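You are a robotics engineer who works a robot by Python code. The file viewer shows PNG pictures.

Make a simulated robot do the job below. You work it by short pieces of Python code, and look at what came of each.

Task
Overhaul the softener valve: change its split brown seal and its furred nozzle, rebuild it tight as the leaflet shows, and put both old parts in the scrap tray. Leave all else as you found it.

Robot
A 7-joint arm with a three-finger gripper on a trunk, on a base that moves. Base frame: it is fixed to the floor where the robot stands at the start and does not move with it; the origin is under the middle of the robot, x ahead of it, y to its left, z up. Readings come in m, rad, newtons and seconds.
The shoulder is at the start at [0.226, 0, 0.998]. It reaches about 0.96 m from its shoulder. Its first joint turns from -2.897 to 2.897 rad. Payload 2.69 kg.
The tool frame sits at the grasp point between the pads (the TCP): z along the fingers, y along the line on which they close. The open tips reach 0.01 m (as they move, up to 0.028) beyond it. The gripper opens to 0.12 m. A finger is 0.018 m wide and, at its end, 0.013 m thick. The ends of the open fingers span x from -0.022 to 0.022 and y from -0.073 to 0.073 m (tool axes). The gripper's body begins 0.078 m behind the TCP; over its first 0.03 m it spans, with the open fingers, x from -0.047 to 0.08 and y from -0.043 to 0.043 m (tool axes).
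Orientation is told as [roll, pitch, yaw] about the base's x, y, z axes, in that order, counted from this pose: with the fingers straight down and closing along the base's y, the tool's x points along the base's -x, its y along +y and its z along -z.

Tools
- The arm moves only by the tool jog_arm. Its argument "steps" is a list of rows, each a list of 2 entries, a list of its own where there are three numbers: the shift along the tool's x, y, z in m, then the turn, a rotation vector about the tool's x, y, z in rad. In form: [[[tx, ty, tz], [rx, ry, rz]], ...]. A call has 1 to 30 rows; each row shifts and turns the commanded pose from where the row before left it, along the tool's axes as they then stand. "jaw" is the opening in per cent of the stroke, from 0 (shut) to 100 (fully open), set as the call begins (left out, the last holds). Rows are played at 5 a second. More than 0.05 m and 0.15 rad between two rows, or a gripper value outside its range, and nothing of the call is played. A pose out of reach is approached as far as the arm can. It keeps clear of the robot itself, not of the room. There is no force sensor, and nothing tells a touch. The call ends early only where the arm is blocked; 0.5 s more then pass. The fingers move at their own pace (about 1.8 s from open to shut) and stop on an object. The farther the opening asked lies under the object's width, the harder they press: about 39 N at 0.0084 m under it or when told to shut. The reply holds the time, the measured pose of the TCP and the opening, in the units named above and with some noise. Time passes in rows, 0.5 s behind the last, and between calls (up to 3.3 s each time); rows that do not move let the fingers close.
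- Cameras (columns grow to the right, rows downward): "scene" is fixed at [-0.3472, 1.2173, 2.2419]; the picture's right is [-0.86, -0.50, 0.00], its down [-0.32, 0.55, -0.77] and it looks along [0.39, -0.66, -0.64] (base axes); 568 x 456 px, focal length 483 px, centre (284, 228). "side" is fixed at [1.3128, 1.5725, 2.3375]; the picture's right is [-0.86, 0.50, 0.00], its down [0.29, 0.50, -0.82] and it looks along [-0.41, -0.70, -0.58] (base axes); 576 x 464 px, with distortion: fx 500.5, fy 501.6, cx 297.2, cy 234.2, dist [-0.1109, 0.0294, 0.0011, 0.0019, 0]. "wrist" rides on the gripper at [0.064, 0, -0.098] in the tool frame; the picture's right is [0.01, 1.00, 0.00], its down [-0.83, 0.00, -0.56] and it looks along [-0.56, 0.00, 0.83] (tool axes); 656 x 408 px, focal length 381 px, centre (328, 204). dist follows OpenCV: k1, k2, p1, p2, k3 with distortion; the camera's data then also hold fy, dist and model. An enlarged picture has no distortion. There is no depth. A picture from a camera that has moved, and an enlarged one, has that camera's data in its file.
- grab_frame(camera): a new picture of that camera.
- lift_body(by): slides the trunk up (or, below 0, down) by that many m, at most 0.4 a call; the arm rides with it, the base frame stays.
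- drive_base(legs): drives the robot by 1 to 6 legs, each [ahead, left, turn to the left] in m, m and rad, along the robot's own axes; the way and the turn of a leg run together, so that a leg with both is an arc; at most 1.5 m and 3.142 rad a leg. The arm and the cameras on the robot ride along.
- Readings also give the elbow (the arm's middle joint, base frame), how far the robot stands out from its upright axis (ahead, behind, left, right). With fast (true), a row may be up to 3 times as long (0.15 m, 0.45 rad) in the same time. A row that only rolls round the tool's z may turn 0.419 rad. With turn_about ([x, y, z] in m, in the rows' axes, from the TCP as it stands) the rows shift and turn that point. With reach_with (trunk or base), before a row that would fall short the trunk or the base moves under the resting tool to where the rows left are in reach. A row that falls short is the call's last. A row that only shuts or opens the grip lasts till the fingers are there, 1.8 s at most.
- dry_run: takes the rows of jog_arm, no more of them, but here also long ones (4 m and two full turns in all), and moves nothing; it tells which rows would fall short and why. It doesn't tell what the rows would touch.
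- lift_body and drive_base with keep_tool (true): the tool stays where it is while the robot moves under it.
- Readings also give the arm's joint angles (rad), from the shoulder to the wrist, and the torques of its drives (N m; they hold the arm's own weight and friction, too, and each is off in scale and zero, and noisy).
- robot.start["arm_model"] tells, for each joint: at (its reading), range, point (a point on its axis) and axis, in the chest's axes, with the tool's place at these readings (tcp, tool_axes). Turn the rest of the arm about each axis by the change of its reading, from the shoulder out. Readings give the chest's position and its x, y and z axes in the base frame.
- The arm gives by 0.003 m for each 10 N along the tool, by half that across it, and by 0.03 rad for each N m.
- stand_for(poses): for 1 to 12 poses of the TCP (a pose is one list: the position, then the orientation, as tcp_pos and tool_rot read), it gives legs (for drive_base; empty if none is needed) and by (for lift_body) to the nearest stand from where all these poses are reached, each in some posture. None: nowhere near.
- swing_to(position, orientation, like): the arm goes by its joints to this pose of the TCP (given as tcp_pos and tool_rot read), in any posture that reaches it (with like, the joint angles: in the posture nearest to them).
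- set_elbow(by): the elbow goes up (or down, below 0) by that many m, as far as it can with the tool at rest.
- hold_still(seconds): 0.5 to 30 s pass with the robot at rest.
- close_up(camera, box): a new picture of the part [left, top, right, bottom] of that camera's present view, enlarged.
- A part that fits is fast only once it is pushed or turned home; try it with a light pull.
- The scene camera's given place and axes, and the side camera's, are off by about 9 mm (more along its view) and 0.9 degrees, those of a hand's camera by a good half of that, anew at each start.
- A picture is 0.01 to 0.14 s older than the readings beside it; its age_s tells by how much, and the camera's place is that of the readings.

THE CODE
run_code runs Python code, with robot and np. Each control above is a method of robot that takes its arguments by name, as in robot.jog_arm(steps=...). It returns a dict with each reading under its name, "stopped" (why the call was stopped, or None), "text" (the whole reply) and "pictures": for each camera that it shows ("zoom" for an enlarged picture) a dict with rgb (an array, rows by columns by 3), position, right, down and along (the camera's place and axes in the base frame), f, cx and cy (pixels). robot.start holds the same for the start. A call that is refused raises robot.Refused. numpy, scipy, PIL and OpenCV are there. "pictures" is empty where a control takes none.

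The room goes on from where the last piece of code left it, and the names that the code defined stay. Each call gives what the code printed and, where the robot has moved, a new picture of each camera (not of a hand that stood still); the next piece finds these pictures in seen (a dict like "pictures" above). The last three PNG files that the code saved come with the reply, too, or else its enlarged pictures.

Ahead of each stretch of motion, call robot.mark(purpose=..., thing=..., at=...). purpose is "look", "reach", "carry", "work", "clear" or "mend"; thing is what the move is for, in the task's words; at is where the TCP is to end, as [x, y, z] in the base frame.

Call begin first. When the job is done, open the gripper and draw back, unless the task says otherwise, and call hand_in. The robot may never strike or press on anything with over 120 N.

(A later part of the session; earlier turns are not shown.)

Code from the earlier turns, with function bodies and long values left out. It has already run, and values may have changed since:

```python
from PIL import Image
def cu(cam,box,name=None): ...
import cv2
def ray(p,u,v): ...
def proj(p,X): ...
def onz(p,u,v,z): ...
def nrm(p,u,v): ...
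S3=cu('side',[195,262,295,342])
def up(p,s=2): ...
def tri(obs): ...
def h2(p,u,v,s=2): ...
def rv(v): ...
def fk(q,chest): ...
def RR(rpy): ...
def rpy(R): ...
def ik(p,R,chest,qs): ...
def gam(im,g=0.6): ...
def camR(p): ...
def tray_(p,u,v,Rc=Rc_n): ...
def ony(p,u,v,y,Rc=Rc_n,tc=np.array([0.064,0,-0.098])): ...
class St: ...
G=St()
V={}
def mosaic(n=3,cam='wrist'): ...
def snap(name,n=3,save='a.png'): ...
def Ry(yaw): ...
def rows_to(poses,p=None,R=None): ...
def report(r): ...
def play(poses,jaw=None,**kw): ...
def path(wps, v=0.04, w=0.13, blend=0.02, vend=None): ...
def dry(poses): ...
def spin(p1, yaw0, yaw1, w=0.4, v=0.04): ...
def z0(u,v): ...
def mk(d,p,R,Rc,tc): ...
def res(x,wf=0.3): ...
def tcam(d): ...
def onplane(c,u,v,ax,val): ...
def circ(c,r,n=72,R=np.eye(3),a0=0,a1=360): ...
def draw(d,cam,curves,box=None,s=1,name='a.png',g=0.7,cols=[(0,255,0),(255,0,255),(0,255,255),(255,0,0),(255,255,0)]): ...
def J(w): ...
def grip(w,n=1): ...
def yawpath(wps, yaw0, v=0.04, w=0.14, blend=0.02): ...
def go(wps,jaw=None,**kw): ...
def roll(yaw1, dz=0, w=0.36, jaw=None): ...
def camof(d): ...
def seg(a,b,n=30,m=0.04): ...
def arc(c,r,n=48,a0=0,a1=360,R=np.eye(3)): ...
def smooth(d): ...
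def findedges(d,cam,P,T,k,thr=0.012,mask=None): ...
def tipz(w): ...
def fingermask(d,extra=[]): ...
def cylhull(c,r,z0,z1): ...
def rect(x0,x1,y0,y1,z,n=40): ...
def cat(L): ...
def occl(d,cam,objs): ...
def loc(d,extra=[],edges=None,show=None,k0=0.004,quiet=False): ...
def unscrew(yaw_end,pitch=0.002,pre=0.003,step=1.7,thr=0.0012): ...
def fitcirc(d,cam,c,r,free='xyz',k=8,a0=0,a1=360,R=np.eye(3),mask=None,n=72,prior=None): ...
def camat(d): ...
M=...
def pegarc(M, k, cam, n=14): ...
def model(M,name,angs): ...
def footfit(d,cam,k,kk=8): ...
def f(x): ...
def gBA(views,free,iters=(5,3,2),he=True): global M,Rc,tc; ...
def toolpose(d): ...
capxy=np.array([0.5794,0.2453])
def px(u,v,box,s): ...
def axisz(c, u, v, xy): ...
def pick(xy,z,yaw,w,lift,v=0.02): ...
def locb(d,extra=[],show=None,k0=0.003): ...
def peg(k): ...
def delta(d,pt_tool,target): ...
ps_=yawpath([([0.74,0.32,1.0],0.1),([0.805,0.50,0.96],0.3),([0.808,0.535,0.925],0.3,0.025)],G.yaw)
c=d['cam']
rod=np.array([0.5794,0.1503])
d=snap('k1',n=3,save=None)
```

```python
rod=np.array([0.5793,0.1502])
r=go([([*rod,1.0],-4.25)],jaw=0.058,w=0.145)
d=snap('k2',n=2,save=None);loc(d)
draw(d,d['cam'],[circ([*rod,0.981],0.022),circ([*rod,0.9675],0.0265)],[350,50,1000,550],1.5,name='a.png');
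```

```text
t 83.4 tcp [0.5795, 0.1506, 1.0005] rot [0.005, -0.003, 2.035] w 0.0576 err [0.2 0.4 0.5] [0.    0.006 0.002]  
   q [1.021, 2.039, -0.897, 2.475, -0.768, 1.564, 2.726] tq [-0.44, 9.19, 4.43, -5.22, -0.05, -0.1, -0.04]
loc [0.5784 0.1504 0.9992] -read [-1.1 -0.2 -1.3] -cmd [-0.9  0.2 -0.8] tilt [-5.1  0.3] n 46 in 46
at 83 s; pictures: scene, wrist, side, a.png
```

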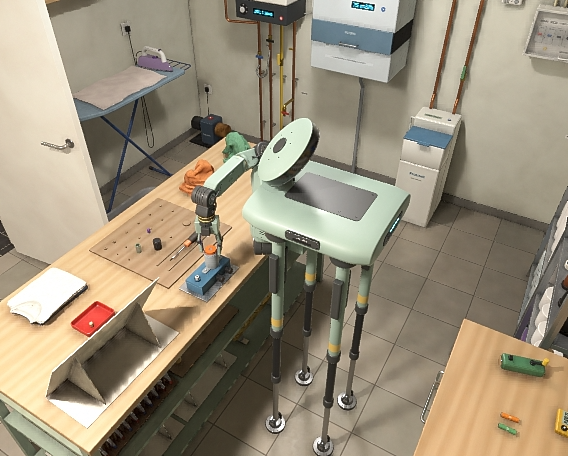

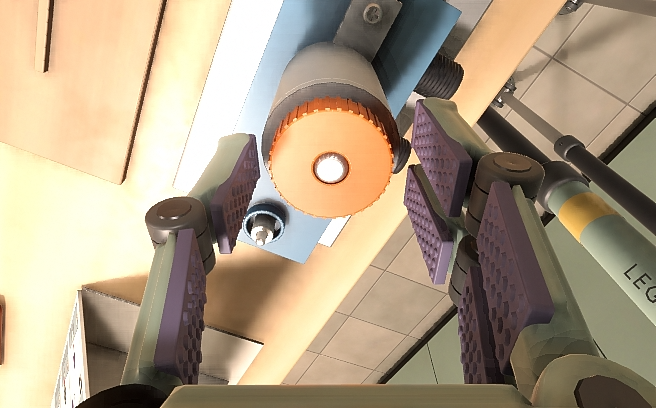

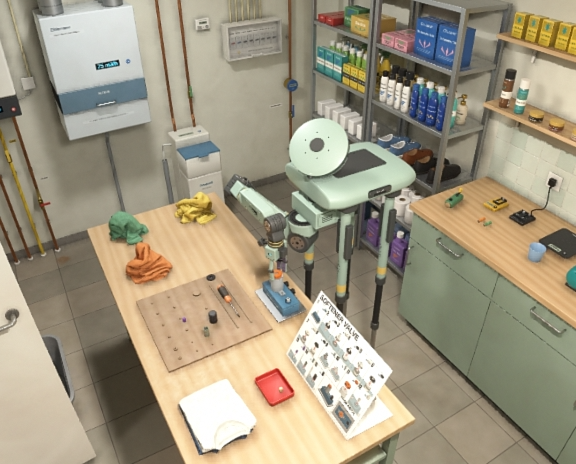

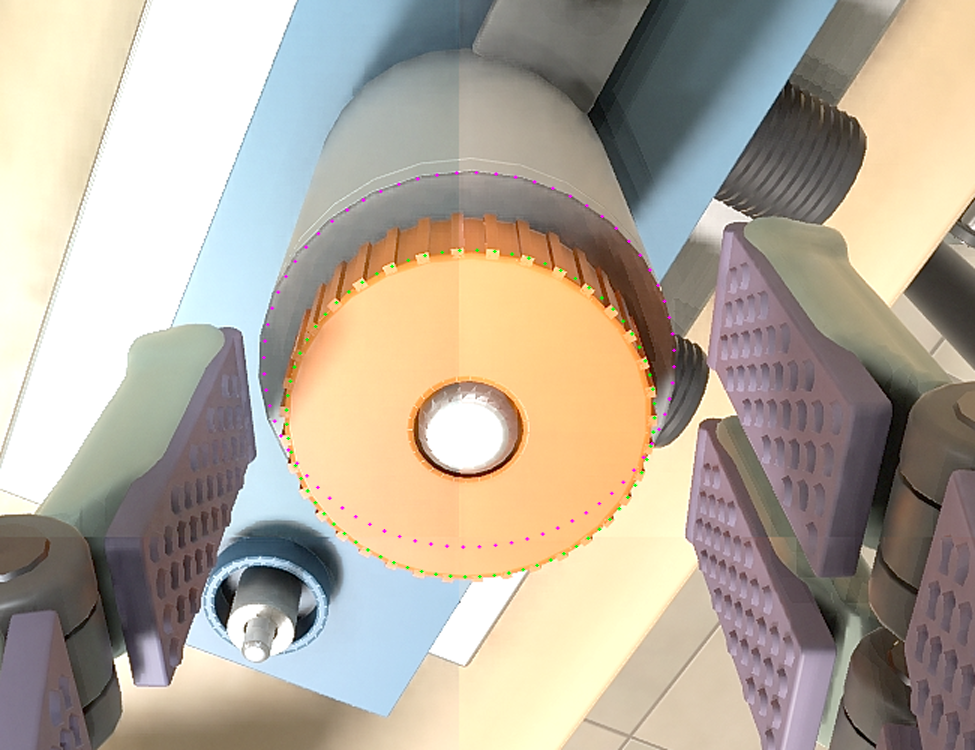

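```python
G.p[0]+=0  # stays
r=grip(0.03)
robot.mark(purpose='work',thing='orange knob: unscrew',at=[*rod,1.006])
knh=[cylhull([0,0],0.024,0.012,0.036)]
r=roll(1.35,dz=0.005)
d=snap('k3',n=3,save=None);loc(d,extra=knh)
print(fitcirc(d,d['cam'],[*rod,0.982],0.0063,free='xz',k=6))
draw(d,d['cam'],[circ([*rod,0.981],0.022)],[650,150,1350,750],1.3,name='a.png');
```

```text
t 84.5 tcp [0.5794, 0.1513, 1.0003] rot [-0.002, 0.0, 2.031] w 0.0411 err [0.1 1.1 0.3] [ 0.001 -0.002 -0.002]  
   q [1.025, 2.039, -0.894, 2.475, -0.771, 1.56, 2.73] tq [0.07, 9.5, 4.33, -4.49, 0.73, 0.36, -0.12]
t 88.3 tcp [0.581, 0.1526, 1.006] rot [-0.003, -0.01, 1.346] w 0.0406 err [1.7 2.4 1. ] [ 0.009 -0.005 -0.004]  
   q [0.771, 1.759, -0.833, 2.464, -0.866, 1.834, -2.62] tq [0.31, 12.15, 3.78, -1.73, 3.22, 1.85, 0.0]
loc [0.5803 0.1533 1.0051] -read [-0.7  0.7 -0.9] -cmd [1.  3.1 0.1] tilt [ 4.4 10.3] n 40 in 32
(array([0.5795, 0.1502, 0.9827, 0.0063]), 35, 70)
at 88 s; pictures: scene, wrist, side, a.png
```

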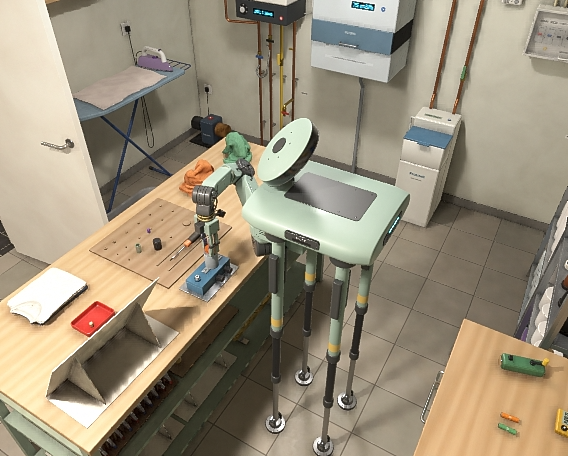

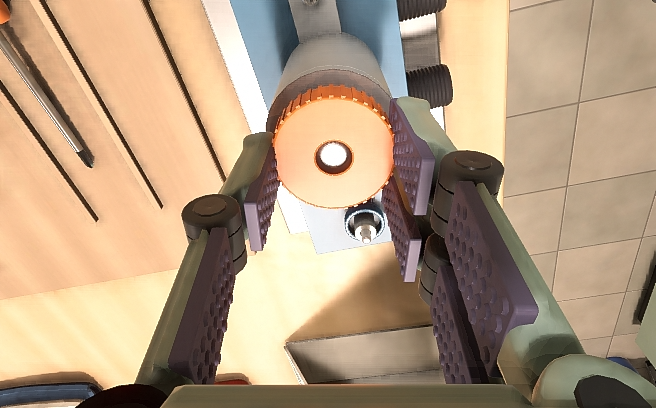

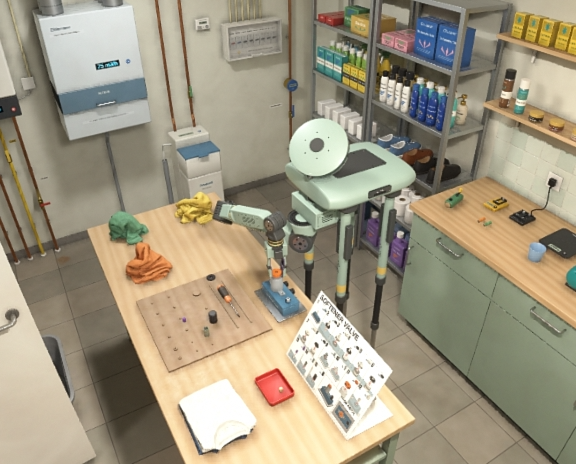

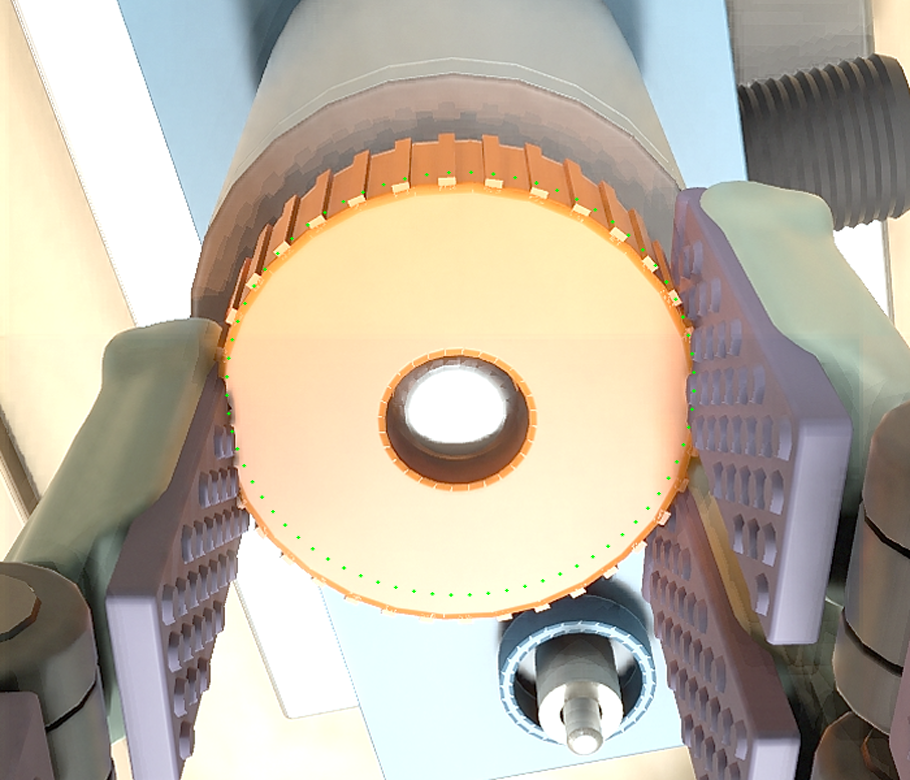

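```python
def stroke(xy,z,y0,y1,wopen,wshut,pitch=0.002):
    go([([xy[0],xy[1],z],G.yaw)],jaw=wopen)
    roll(y0,w=0.41);grip(wshut)
    return roll(y1,dz=pitch*(y1-y0)/2/np.pi)
r=stroke(rod,0.9995,-4.25,1.35,0.056,0.03)
d=snap('k4',n=3,save=None);loc(d,extra=knh)
print(fitcirc(d,d['cam'],[*rod,0.9845],0.0067,free='xz',k=6))
draw(d,d['cam'],[circ([*rod,0.9845],0.022)],[650,150,1350,750],1.3,name='a.png');
```

```text
t 89.0 tcp [0.5793, 0.1489, 0.9998] rot [-0.003, -0.001, 1.349] w 0.0556 err [ 0.  -1.3  0.3] [ 0.    -0.003 -0.001]  
   q [0.773, 1.752, -0.845, 2.48, -0.869, 1.836, -2.616] tq [-0.75, 12.23, 4.65, -4.78, 0.03, -0.14, 0.0]
t 92.5 tcp [0.5792, 0.1505, 0.9996] rot [-0.002, 0.0, 2.027] w 0.0556 err [-0.1  0.3  0.1] [ 0.001 -0.002 -0.006]  
   q [1.035, 2.049, -0.89, 2.475, -0.763, 1.553, 2.723] tq [-0.29, 8.94, 4.71, -5.43, 0.0, -0.05, -0.11]
t 93.4 tcp [0.5811, 0.1511, 1.0002] rot [-0.007, 0.0, 2.03] w 0.0418 err [1.8 0.9 0.7] [ 0.003 -0.006 -0.003]  
   q [1.035, 2.049, -0.89, 2.475, -0.768, 1.552, 2.721] tq [-0.51, 10.19, 4.36, -3.92, 1.11, 0.63, -0.09]
t 97.5 tcp [0.5793, 0.1507, 1.0017] rot [0.004, -0.002, 1.358] w 0.0407 err [0.  0.5 0.4] [0.003 0.003 0.008]  
   q [0.791, 1.775, -0.85, 2.47, -0.859, 1.813, -2.644] tq [-0.56, 11.23, 4.33, -3.8, 0.82, 0.29, -0.03]
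loc [0.5785 0.1493 1.0001] -read [-0.8 -1.4 -1.6] -cmd [-0.8 -0.9 -1.2] tilt [-3.6  2.6] n 31 in 13
(array([0.5794, 0.1502, 0.9837, 0.0067]), 13, 43)
at 97 s; pictures: scene, wrist, side, a.png
```

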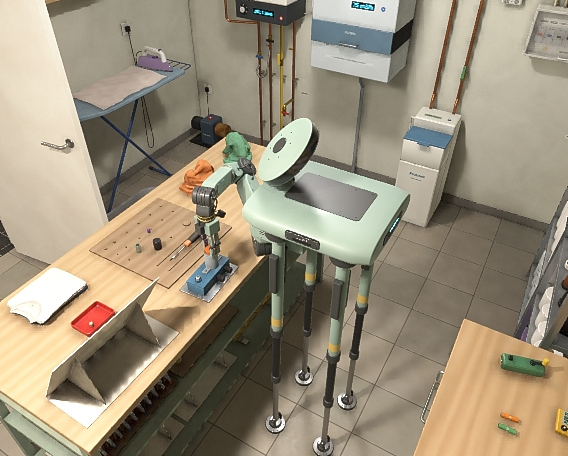

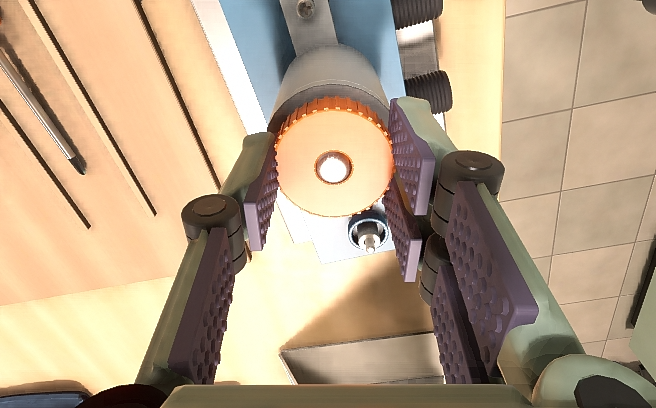

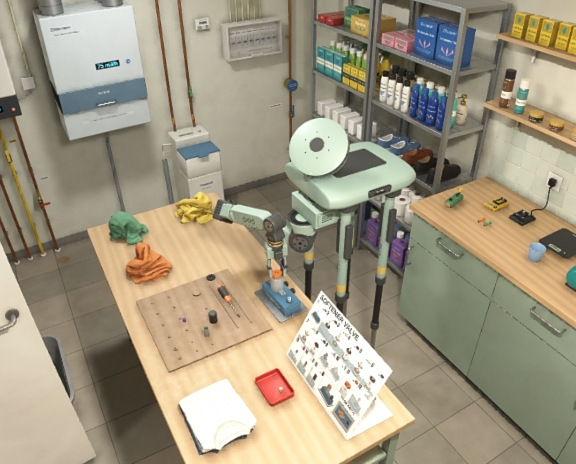

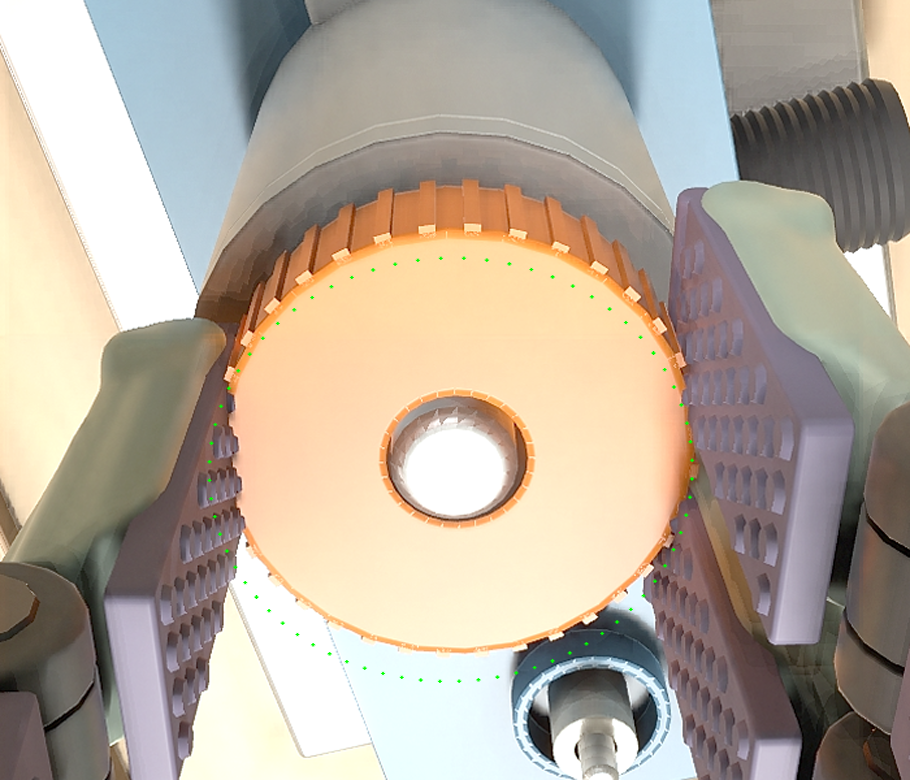

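```python
p=cu('side',[195,262,295,342])
a=S3['rgb'];b=p['rgb'];print({k:(S3[k],p[k]) for k in('f','cx','cy')})
Image.fromarray(np.hstack([a,b,(a//2+b//2)])).save('b.png')
camof(d)
P,T=cat(G.edges())
draw(d,d['cam'],[P,circ([*capxy,0.9134],0.007)],[300,0,1700,900],1,name='a.png');
```

```text
{'f': (2851.0, 2851.0), 'cx': (588.4, 588.4), 'cy': (-157.9, -157.9)}
at 97 s; pictures: b.png, a.png
```

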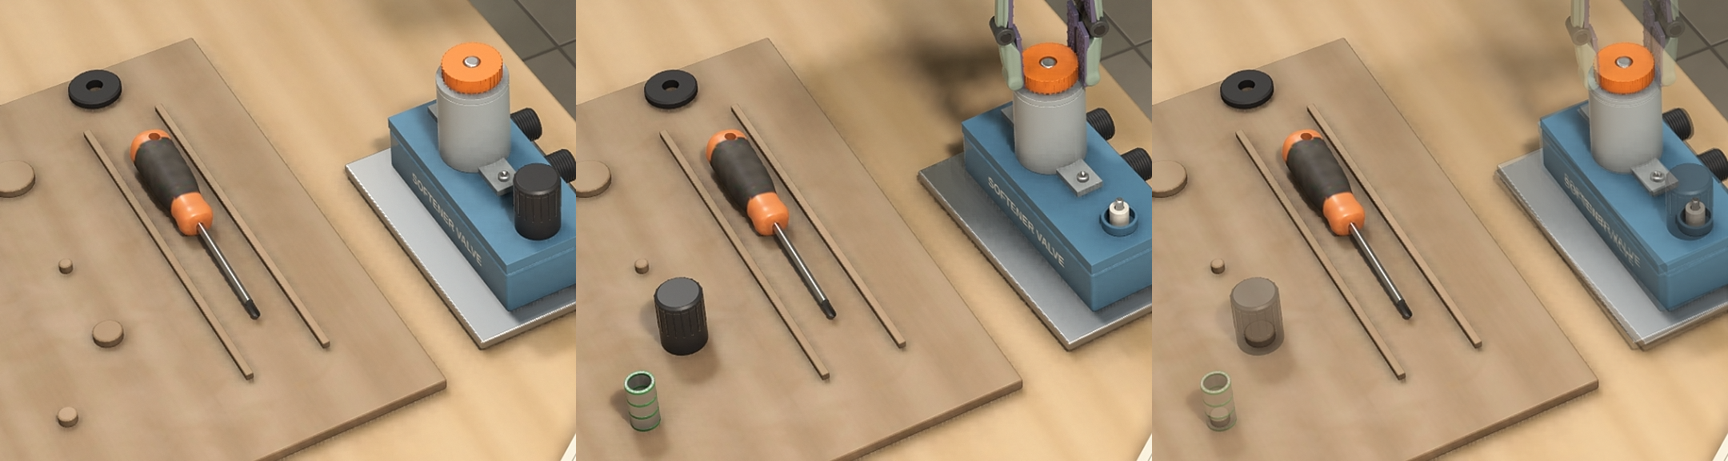

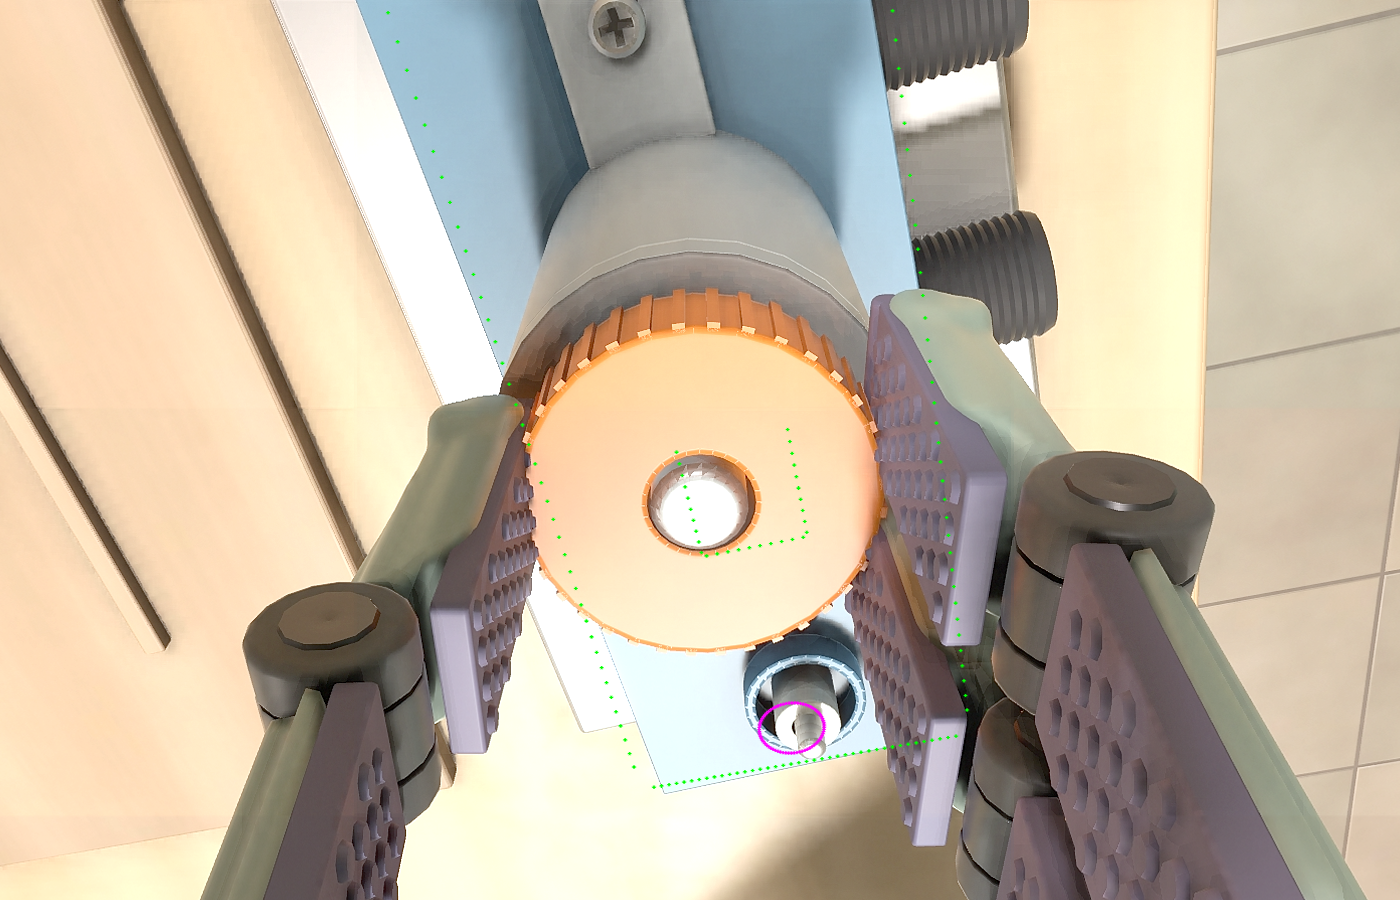

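```python
r=go([(G.p+[0,0,0.007],G.yaw,0.005)])
d=snap('k5',n=3,save=None);camof(d)
draw(d,d['cam'],[],[650,150,1350,850],1.2,name='a.png');p=cu('side',[255,255,305,305],'b.png')
```

```text
t 98.4 tcp [0.5797, 0.1511, 1.0078] rot [0.005, -0.004, 1.351] w 0.0407 err [ 0.4  0.9 -0.5] [0.005 0.004 0.001]  
   q [0.791, 1.782, -0.834, 2.457, -0.845, 1.822, -2.646] tq [-0.02, 12.26, 4.43, -3.81, 0.28, 0.85, -0.06]
at 98 s; pictures: scene, wrist, side, a.png, b.png
```

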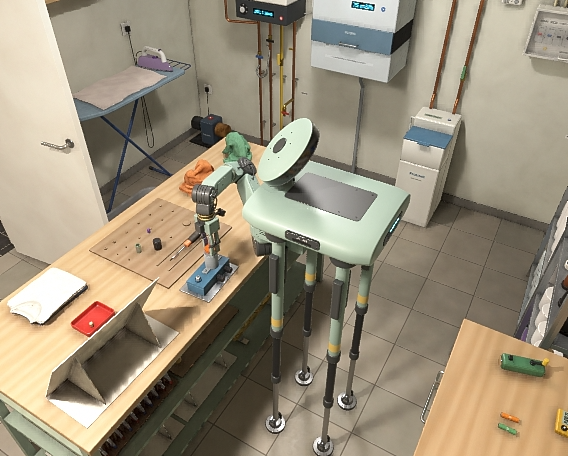

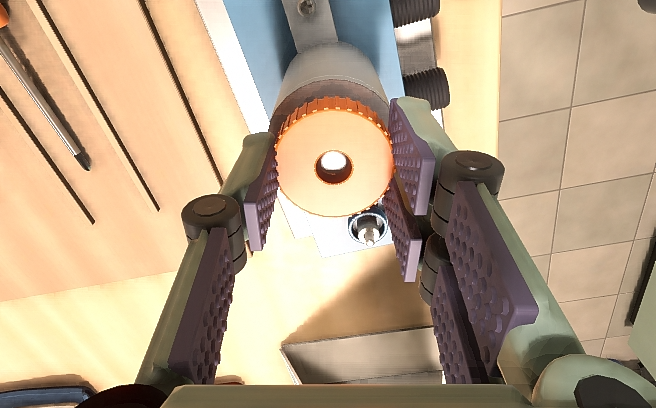

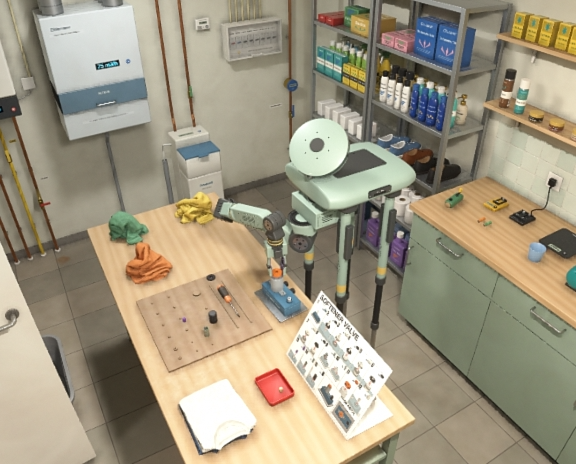

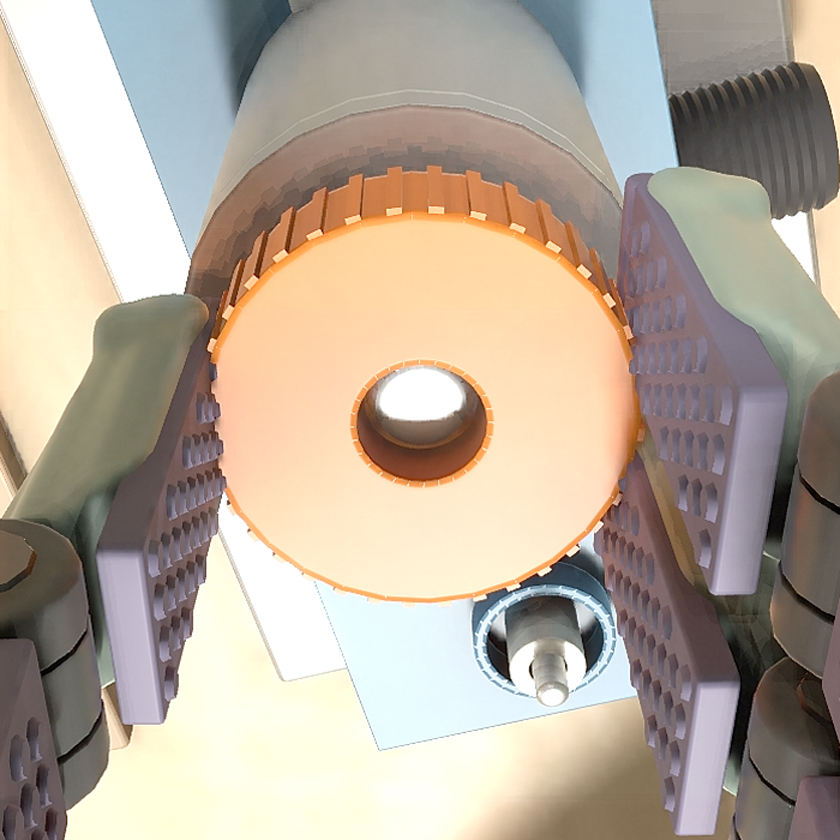

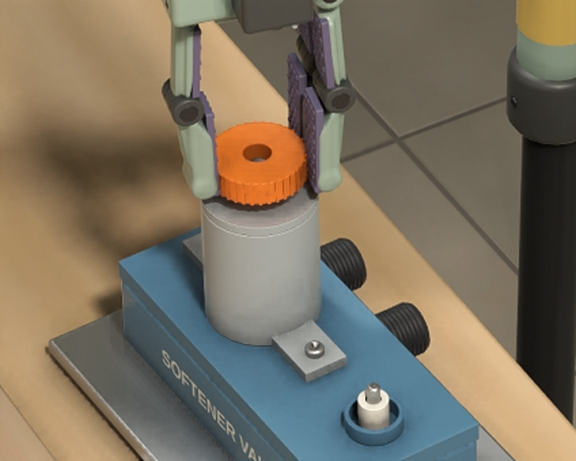

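```python
robot.mark(purpose='carry',thing='orange knob to its peg on the board',at=[0.877,0.063,0.88])
r=go([([*G.p[:2],1.03],1.35,0.012),([0.60,0.145,1.055],1.0)])
d=snap('k6',n=3,save='a.png');camof(d)
kn=fitcirc(d,tcam(d),[0,0,0.0195],0.0068,free='xy',k=8);print(kn)
r=go([([0.80,0.085,0.99],0.2),([*peg('nut'),0.925],0),([*peg('nut'),0.905],0,0.015)])
d=snap('k7',n=3,save=None);locb(d,knh)
draw(d,d['cam'],[circ([*peg('nut'),M['bz']],0.005),circ([*peg('nut'),M['bz']+0.006],0.005)],[650,150,1350,850],1.2,name='b.png');
```

```text
t 100.0 tcp [0.6008, 0.1443, 1.0558] rot [0.003, 0.001, 0.999] w 0.0407 err [ 0.8 -0.7  0.8] [ 0.001  0.003 -0.001]  
   q [0.867, 1.902, -0.796, 2.314, -0.773, 1.84, -2.438] tq [-0.14, 11.04, 5.17, -5.08, -0.11, -0.2, -0.05]
(array([-0.0002, -0.0002,  0.0195,  0.0068]), 44, 72)
t 102.5 tcp [0.8764, 0.0622, 0.9048] rot [0.001, 0.001, -0.002] w 0.0407 err [-0.4 -0.8 -0.2] [ 0.001  0.001 -0.002]  
   q [0.88, 1.773, -1.449, 1.796, -1.346, 1.642, -2.199] tq [-0.14, 18.3, 9.41, -1.12, -0.1, -0.22, -0.01]
loc [0.877  0.0624 0.9035] -read [ 0.6  0.2 -1.3] -cmd [ 0.2 -0.6 -1.5] tilt [-0.6  0.9] n 38 in 38
at 103 s; pictures: scene, wrist, side, a.png, b.png
```

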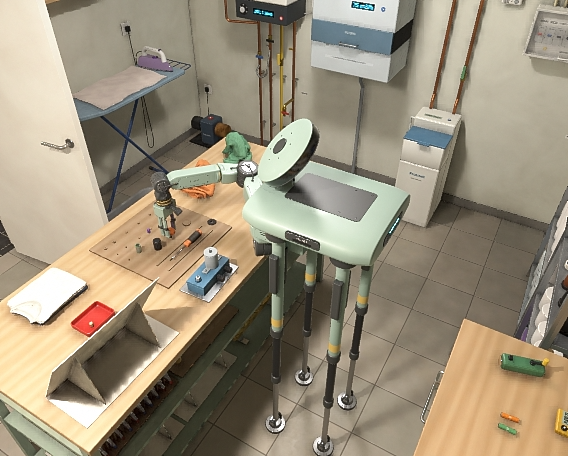

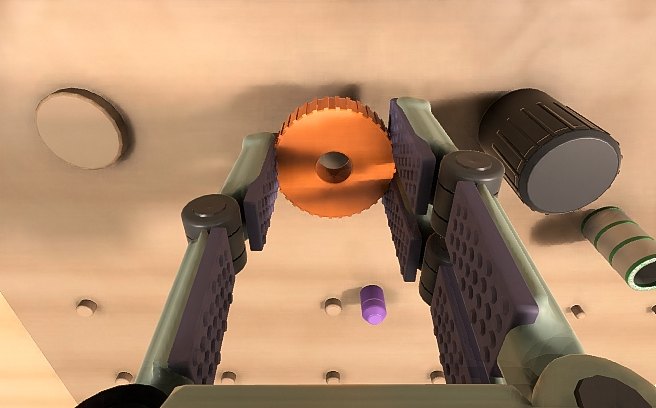

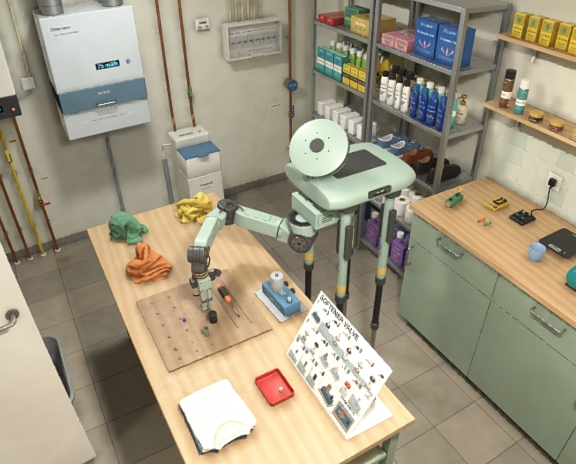

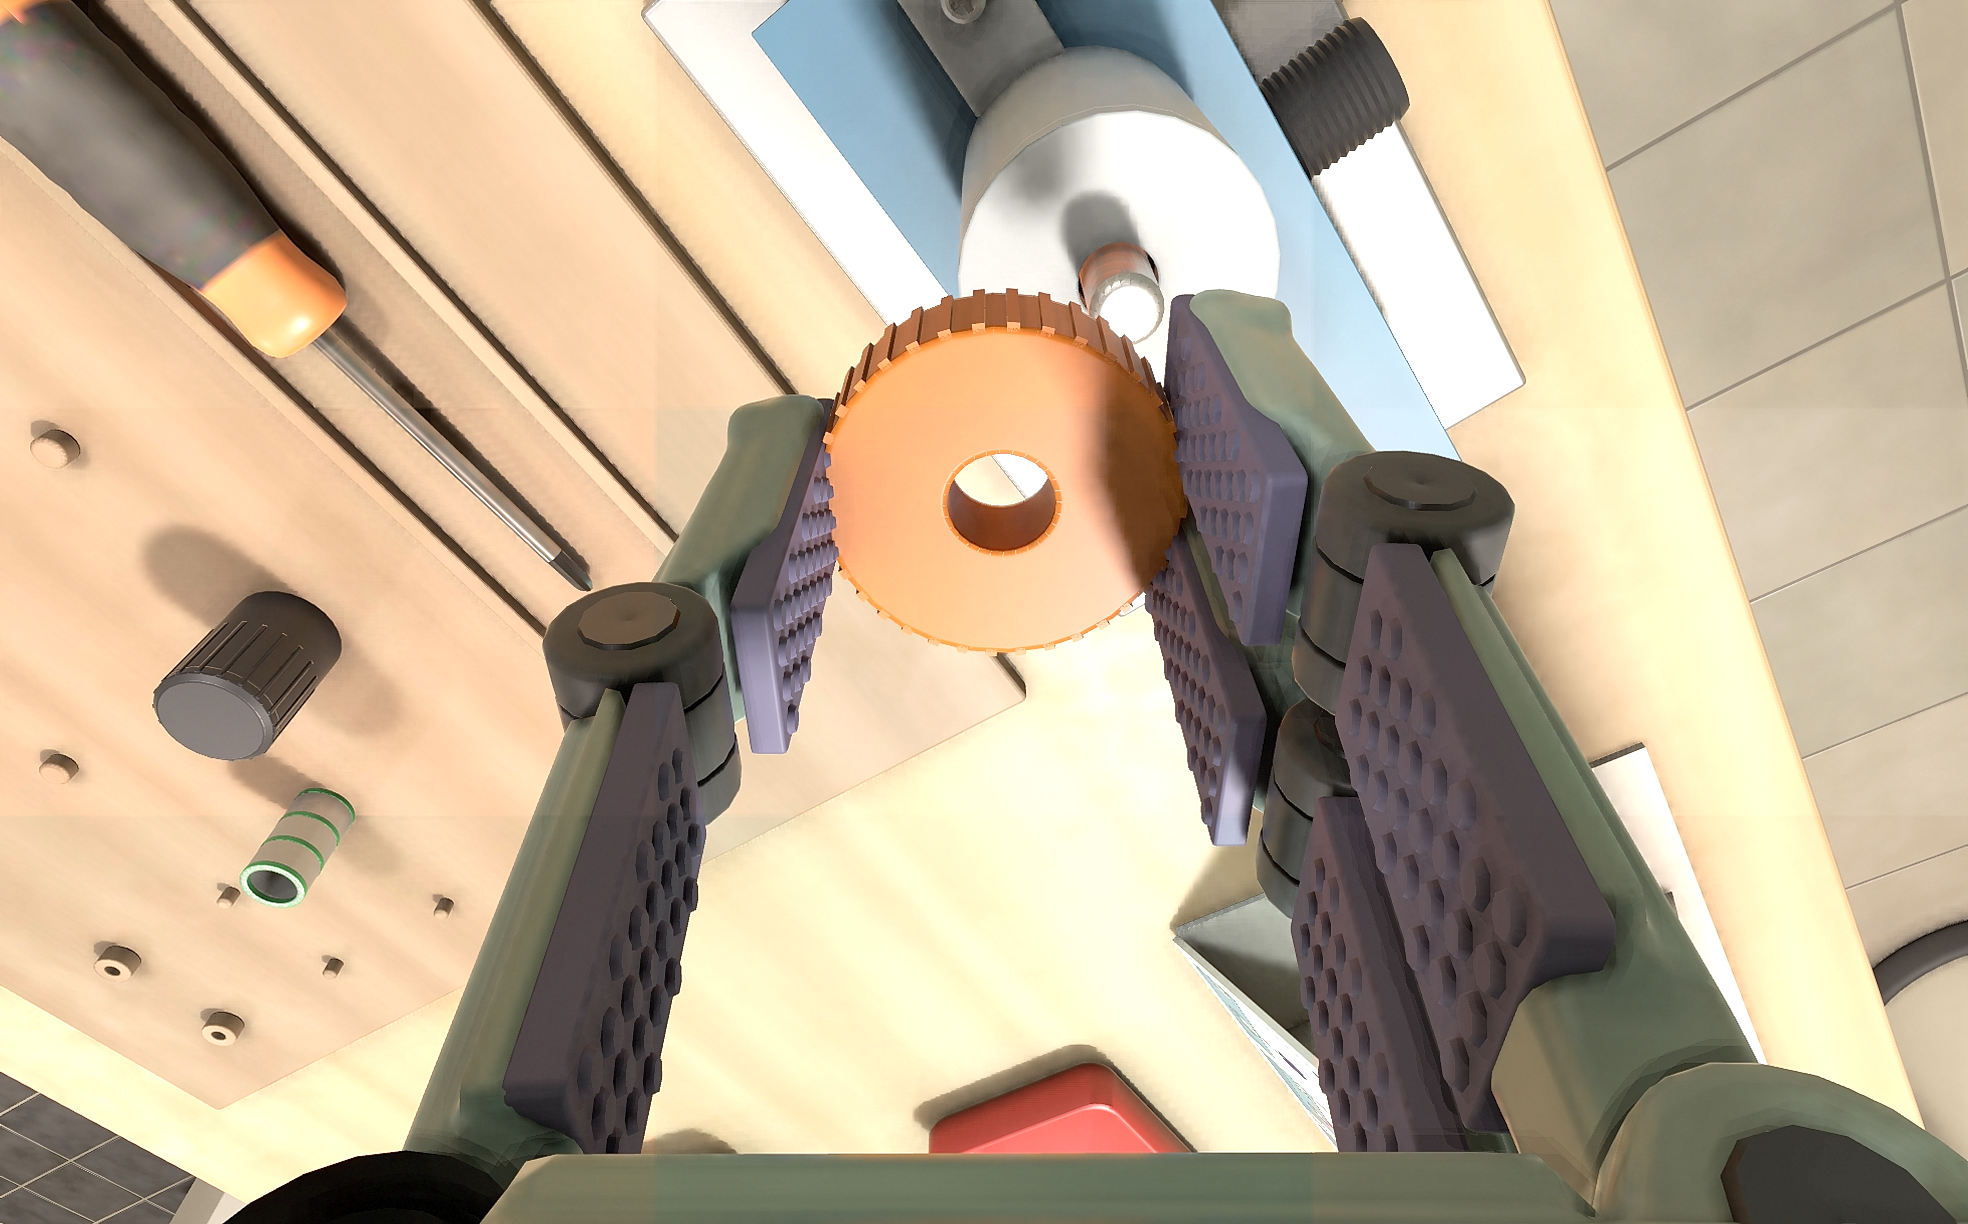

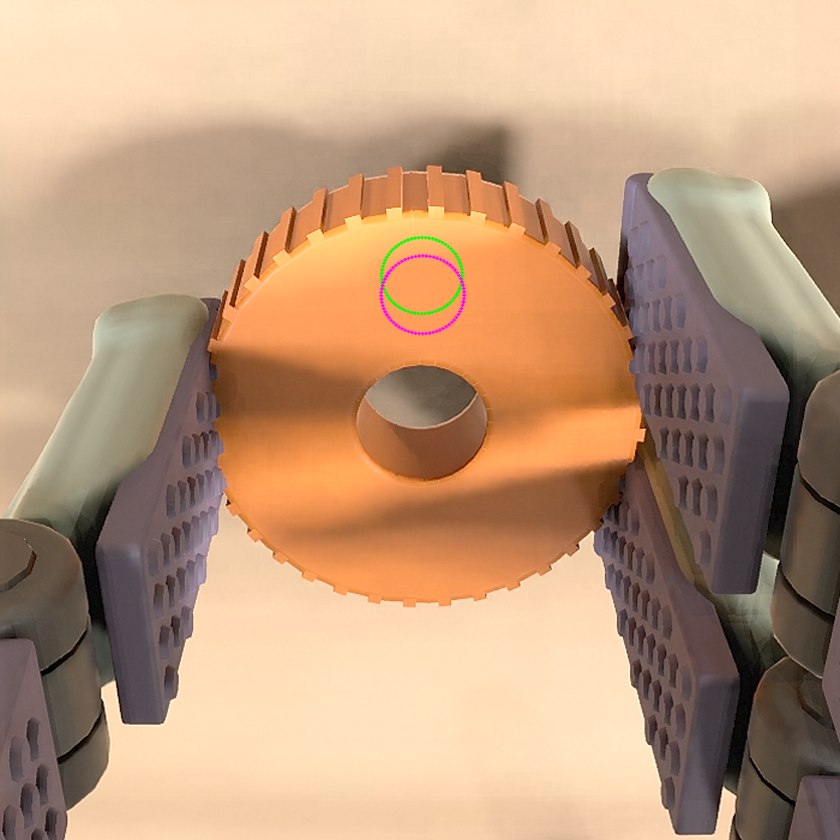

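```python
print(fitcirc(d,tcam(d),[0,0,0.032],0.0063,free='yz',k=8,a0=110,a1=250))
e=delta(d,[-0.0002,-0.0002,0.0325],[*peg('nut'),M['bz']])
r=go([([G.p[0]+e[0]+0.0005,G.p[1]+e[1],0.8775],0,0.009)])
d=snap('k8',n=2,save=None);G.busy.add('nut');locb(d,knh);e=delta(d,[-0.0002,-0.0002,0.0325],[*peg('nut'),M['bz']])
if e[2]>-0.003:
    robot.mark(purpose='clear',thing='orange knob',at=[0.877,0.063,0.93]);r=grip(0.054)
G.bocc.append(cylhull(peg('nut'),0.024,0.846,0.861))
p=cu('side',[205,275,255,325]);Image.fromarray(up(p)).save('a.png');SD1=p
p=cu('scene',[165,222,215,270]);Image.fromarray(up(p)).save('b.png');SD2=p
```

```text
(array([ 0.    , -0.0001,  0.0299,  0.0063]), 65, 72)
part [0.8772 0.0622 0.871 ] need [ -0.4   0.7 -25. ]
t 103.9 tcp [0.8761, 0.0626, 0.878] rot [0.003, 0.001, -0.002] w 0.0407 err [-0.8 -1.1  0.5] [ 0.003  0.001 -0.002]  
   q [0.88, 1.742, -1.487, 1.815, -1.384, 1.609, -2.19] tq [-0.75, 18.59, 9.05, -1.0, 0.0, -0.08, -0.01]
loc [0.8766 0.0635 0.878 ] -read [ 0.5  0.9 -0. ] -cmd [-0.4 -0.2  0.5] tilt [-0.5  2.1] n 16 in 16
part [0.8767 0.0634 0.8455] need [ 0.1 -0.4  0.5]
t 104.9 tcp [0.8762, 0.0626, 0.878] rot [0.001, 0.001, -0.002] w 0.0536 err [-0.7 -1.1  0.5] [ 0.001  0.001 -0.002]  
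   q [0.88, 1.742, -1.487, 1.815, -1.384, 1.609, -2.19] tq [-0.42, 18.01, 9.38, -0.83, -0.09, -0.17, -0.08]
at 105 s; pictures: scene, wrist, side, a.png, b.png
```

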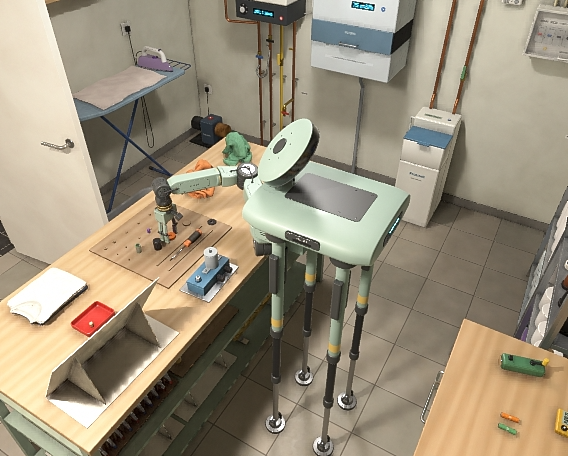

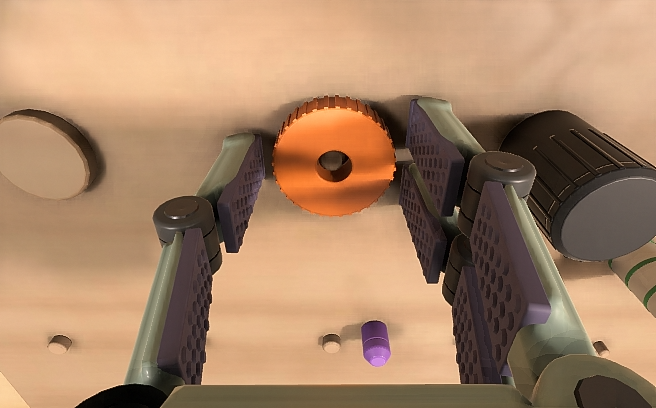

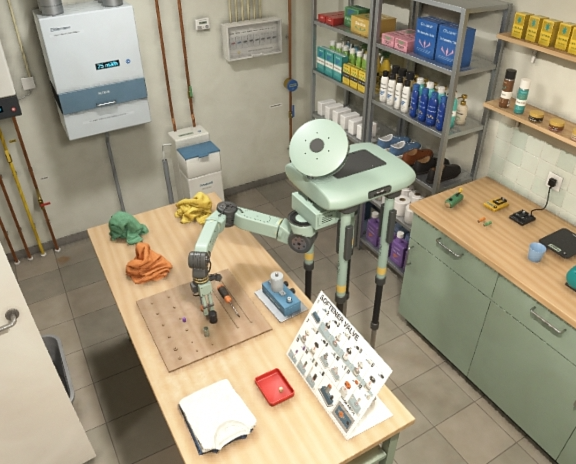

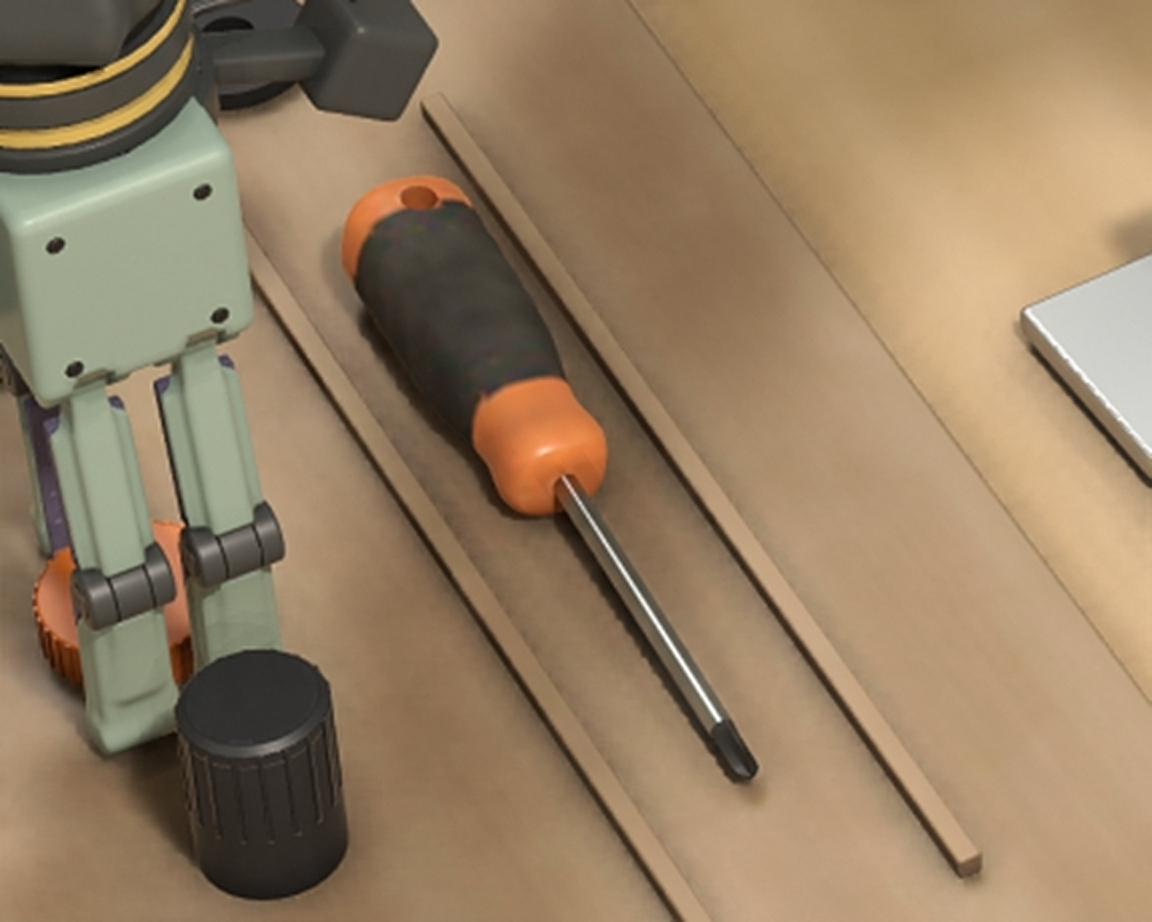

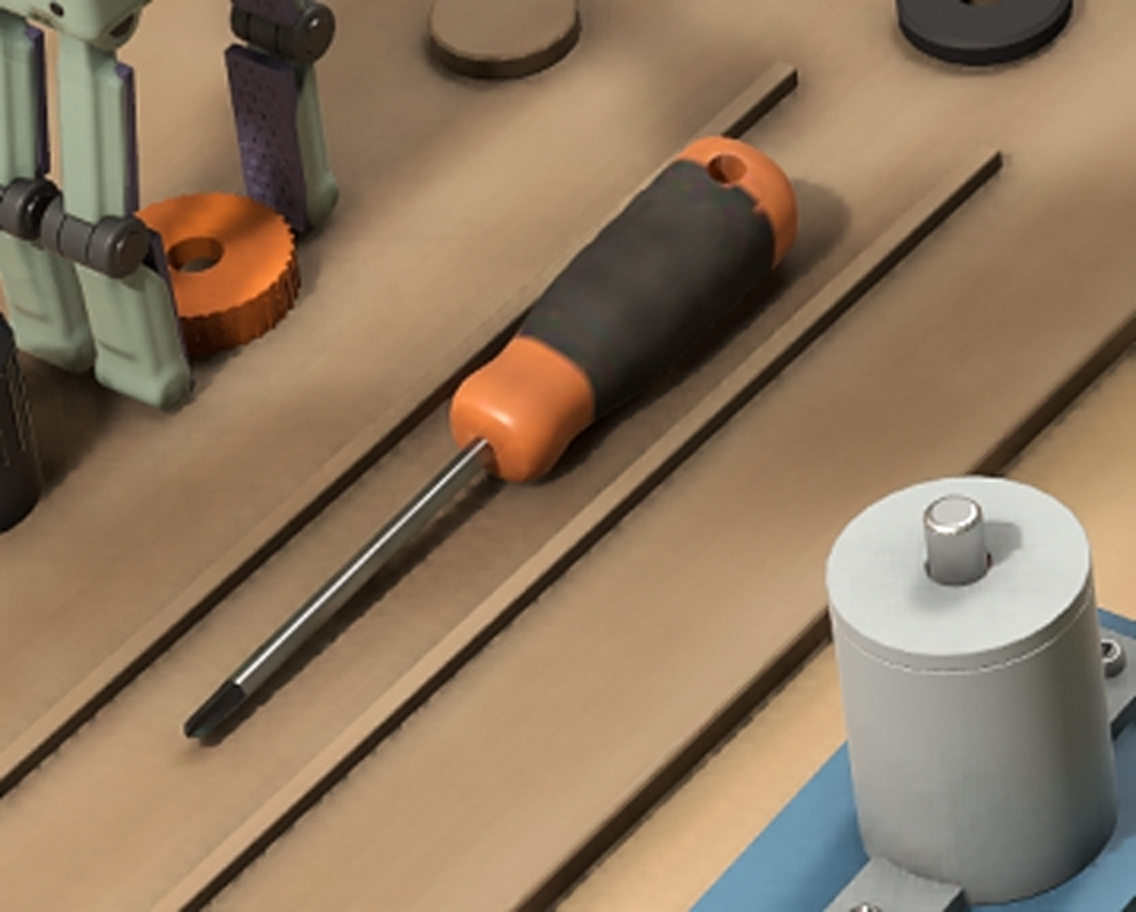

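```python
camof(V['k6'])
def ortho(d,x0,x1,y0,y1,z,s=4000):
    ys=np.arange(y0,y1,1/s);xs=np.arange(x0,x1,1/s);Y,X=np.meshgrid(ys,xs)
    uv=proj(d['cam'],np.stack([X,Y,np.full_like(X,z)],-1)).astype(np.float32)-.5
    return gam(cv2.remap(d['rgb'],uv[...,0],uv[...,1],cv2.INTER_LINEAR),0.8)
ims=[ortho(V[k],0.73,0.82,-0.04,0.21,0.861) for k in ('v1','s3','k6')]
Image.fromarray(np.vstack(ims)).save('a.png')
print('tip',tri([(V['v1']['cam'],901.5,1033.5),(V['v2']['cam'],779.5,688.5),(V['k6']['cam'],589,588)]))
print('collar',tri([(V['v1']['cam'],657,1046),(V['v2']['cam'],503,693),(V['k6']['cam'],319,339)]))
print('hole',tri([(V['v1']['cam'],431,1084),(V['v3']['cam'],1507,885)]))
```

```text
tip (array([0.7794, 0.1844, 0.8501]), array([0.001 , 0.0005, 0.0008]))
collar (array([0.7772, 0.0821, 0.8576]), array([0.0007, 0.0018, 0.0013]))
hole (array([ 0.7735, -0.0052,  0.8777]), array([0.0003, 0.0003]))
at 105 s; pictures: a.png
```

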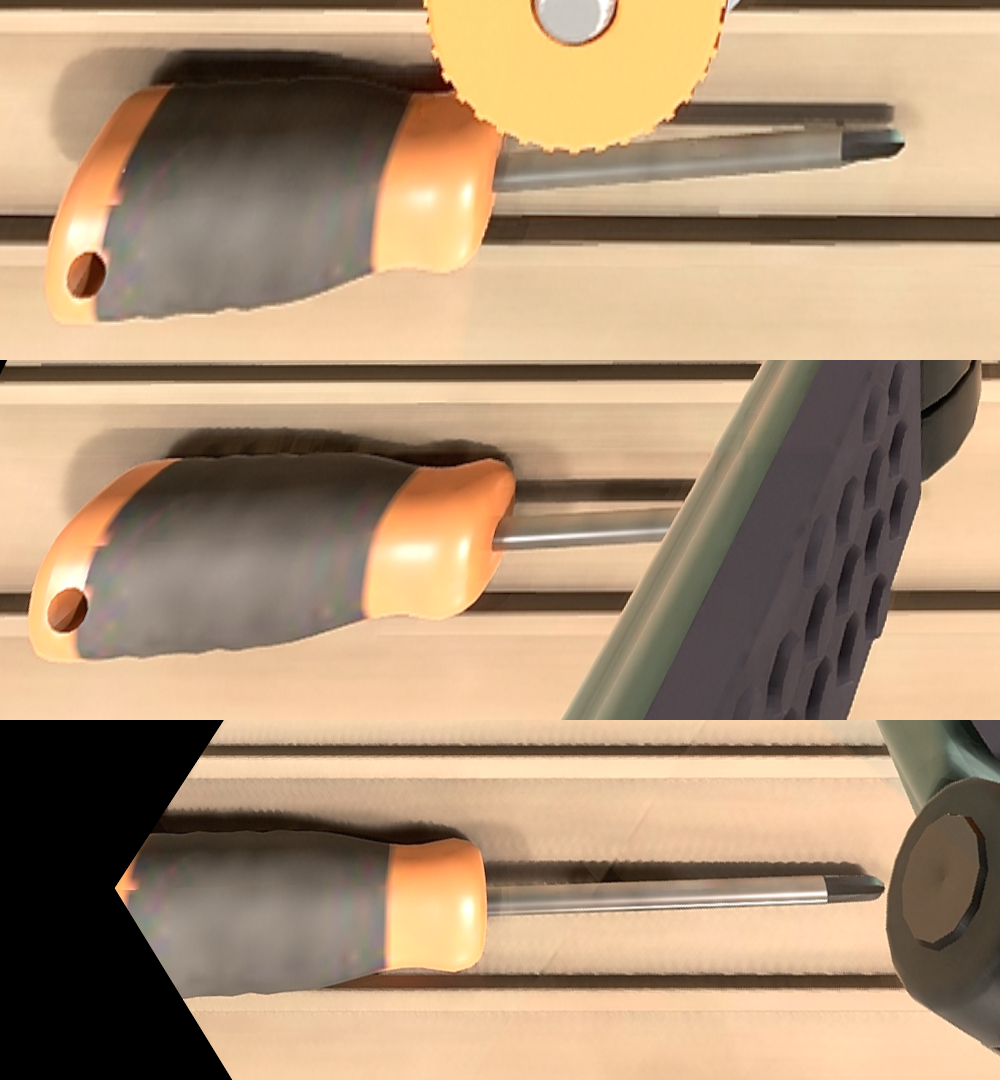

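```python
robot.mark(purpose='reach',thing='screwdriver',at=[0.776,0.02,0.883])
r=go([([*G.p[:2],0.915],0,0.025),([0.82,0.04,0.945],-0.8),([0.776,0.02,0.935],-1.592)],w=0.145)
d=snap('d1',n=3,save='a.png');camof(d)
Image.fromarray(np.vstack([ortho(d,0.73,0.82,-0.06,0.10,z,6000) for z in (0.863,0.851)])).save('b.png')
```

```text
t 108.6 tcp [0.7754, 0.0186, 0.9359] rot [0.002, 0.002, -1.597] w 0.054 err [-0.6 -1.4  0.9] [ 0.002 -0.002 -0.005]  
   q [1.19, 1.908, -1.353, 2.115, -1.173, 1.574, -0.578] tq [-0.69, 14.26, 7.99, -2.93, -0.08, -0.08, -0.06]
at 109 s; pictures: scene, wrist, side, a.png, b.png
```

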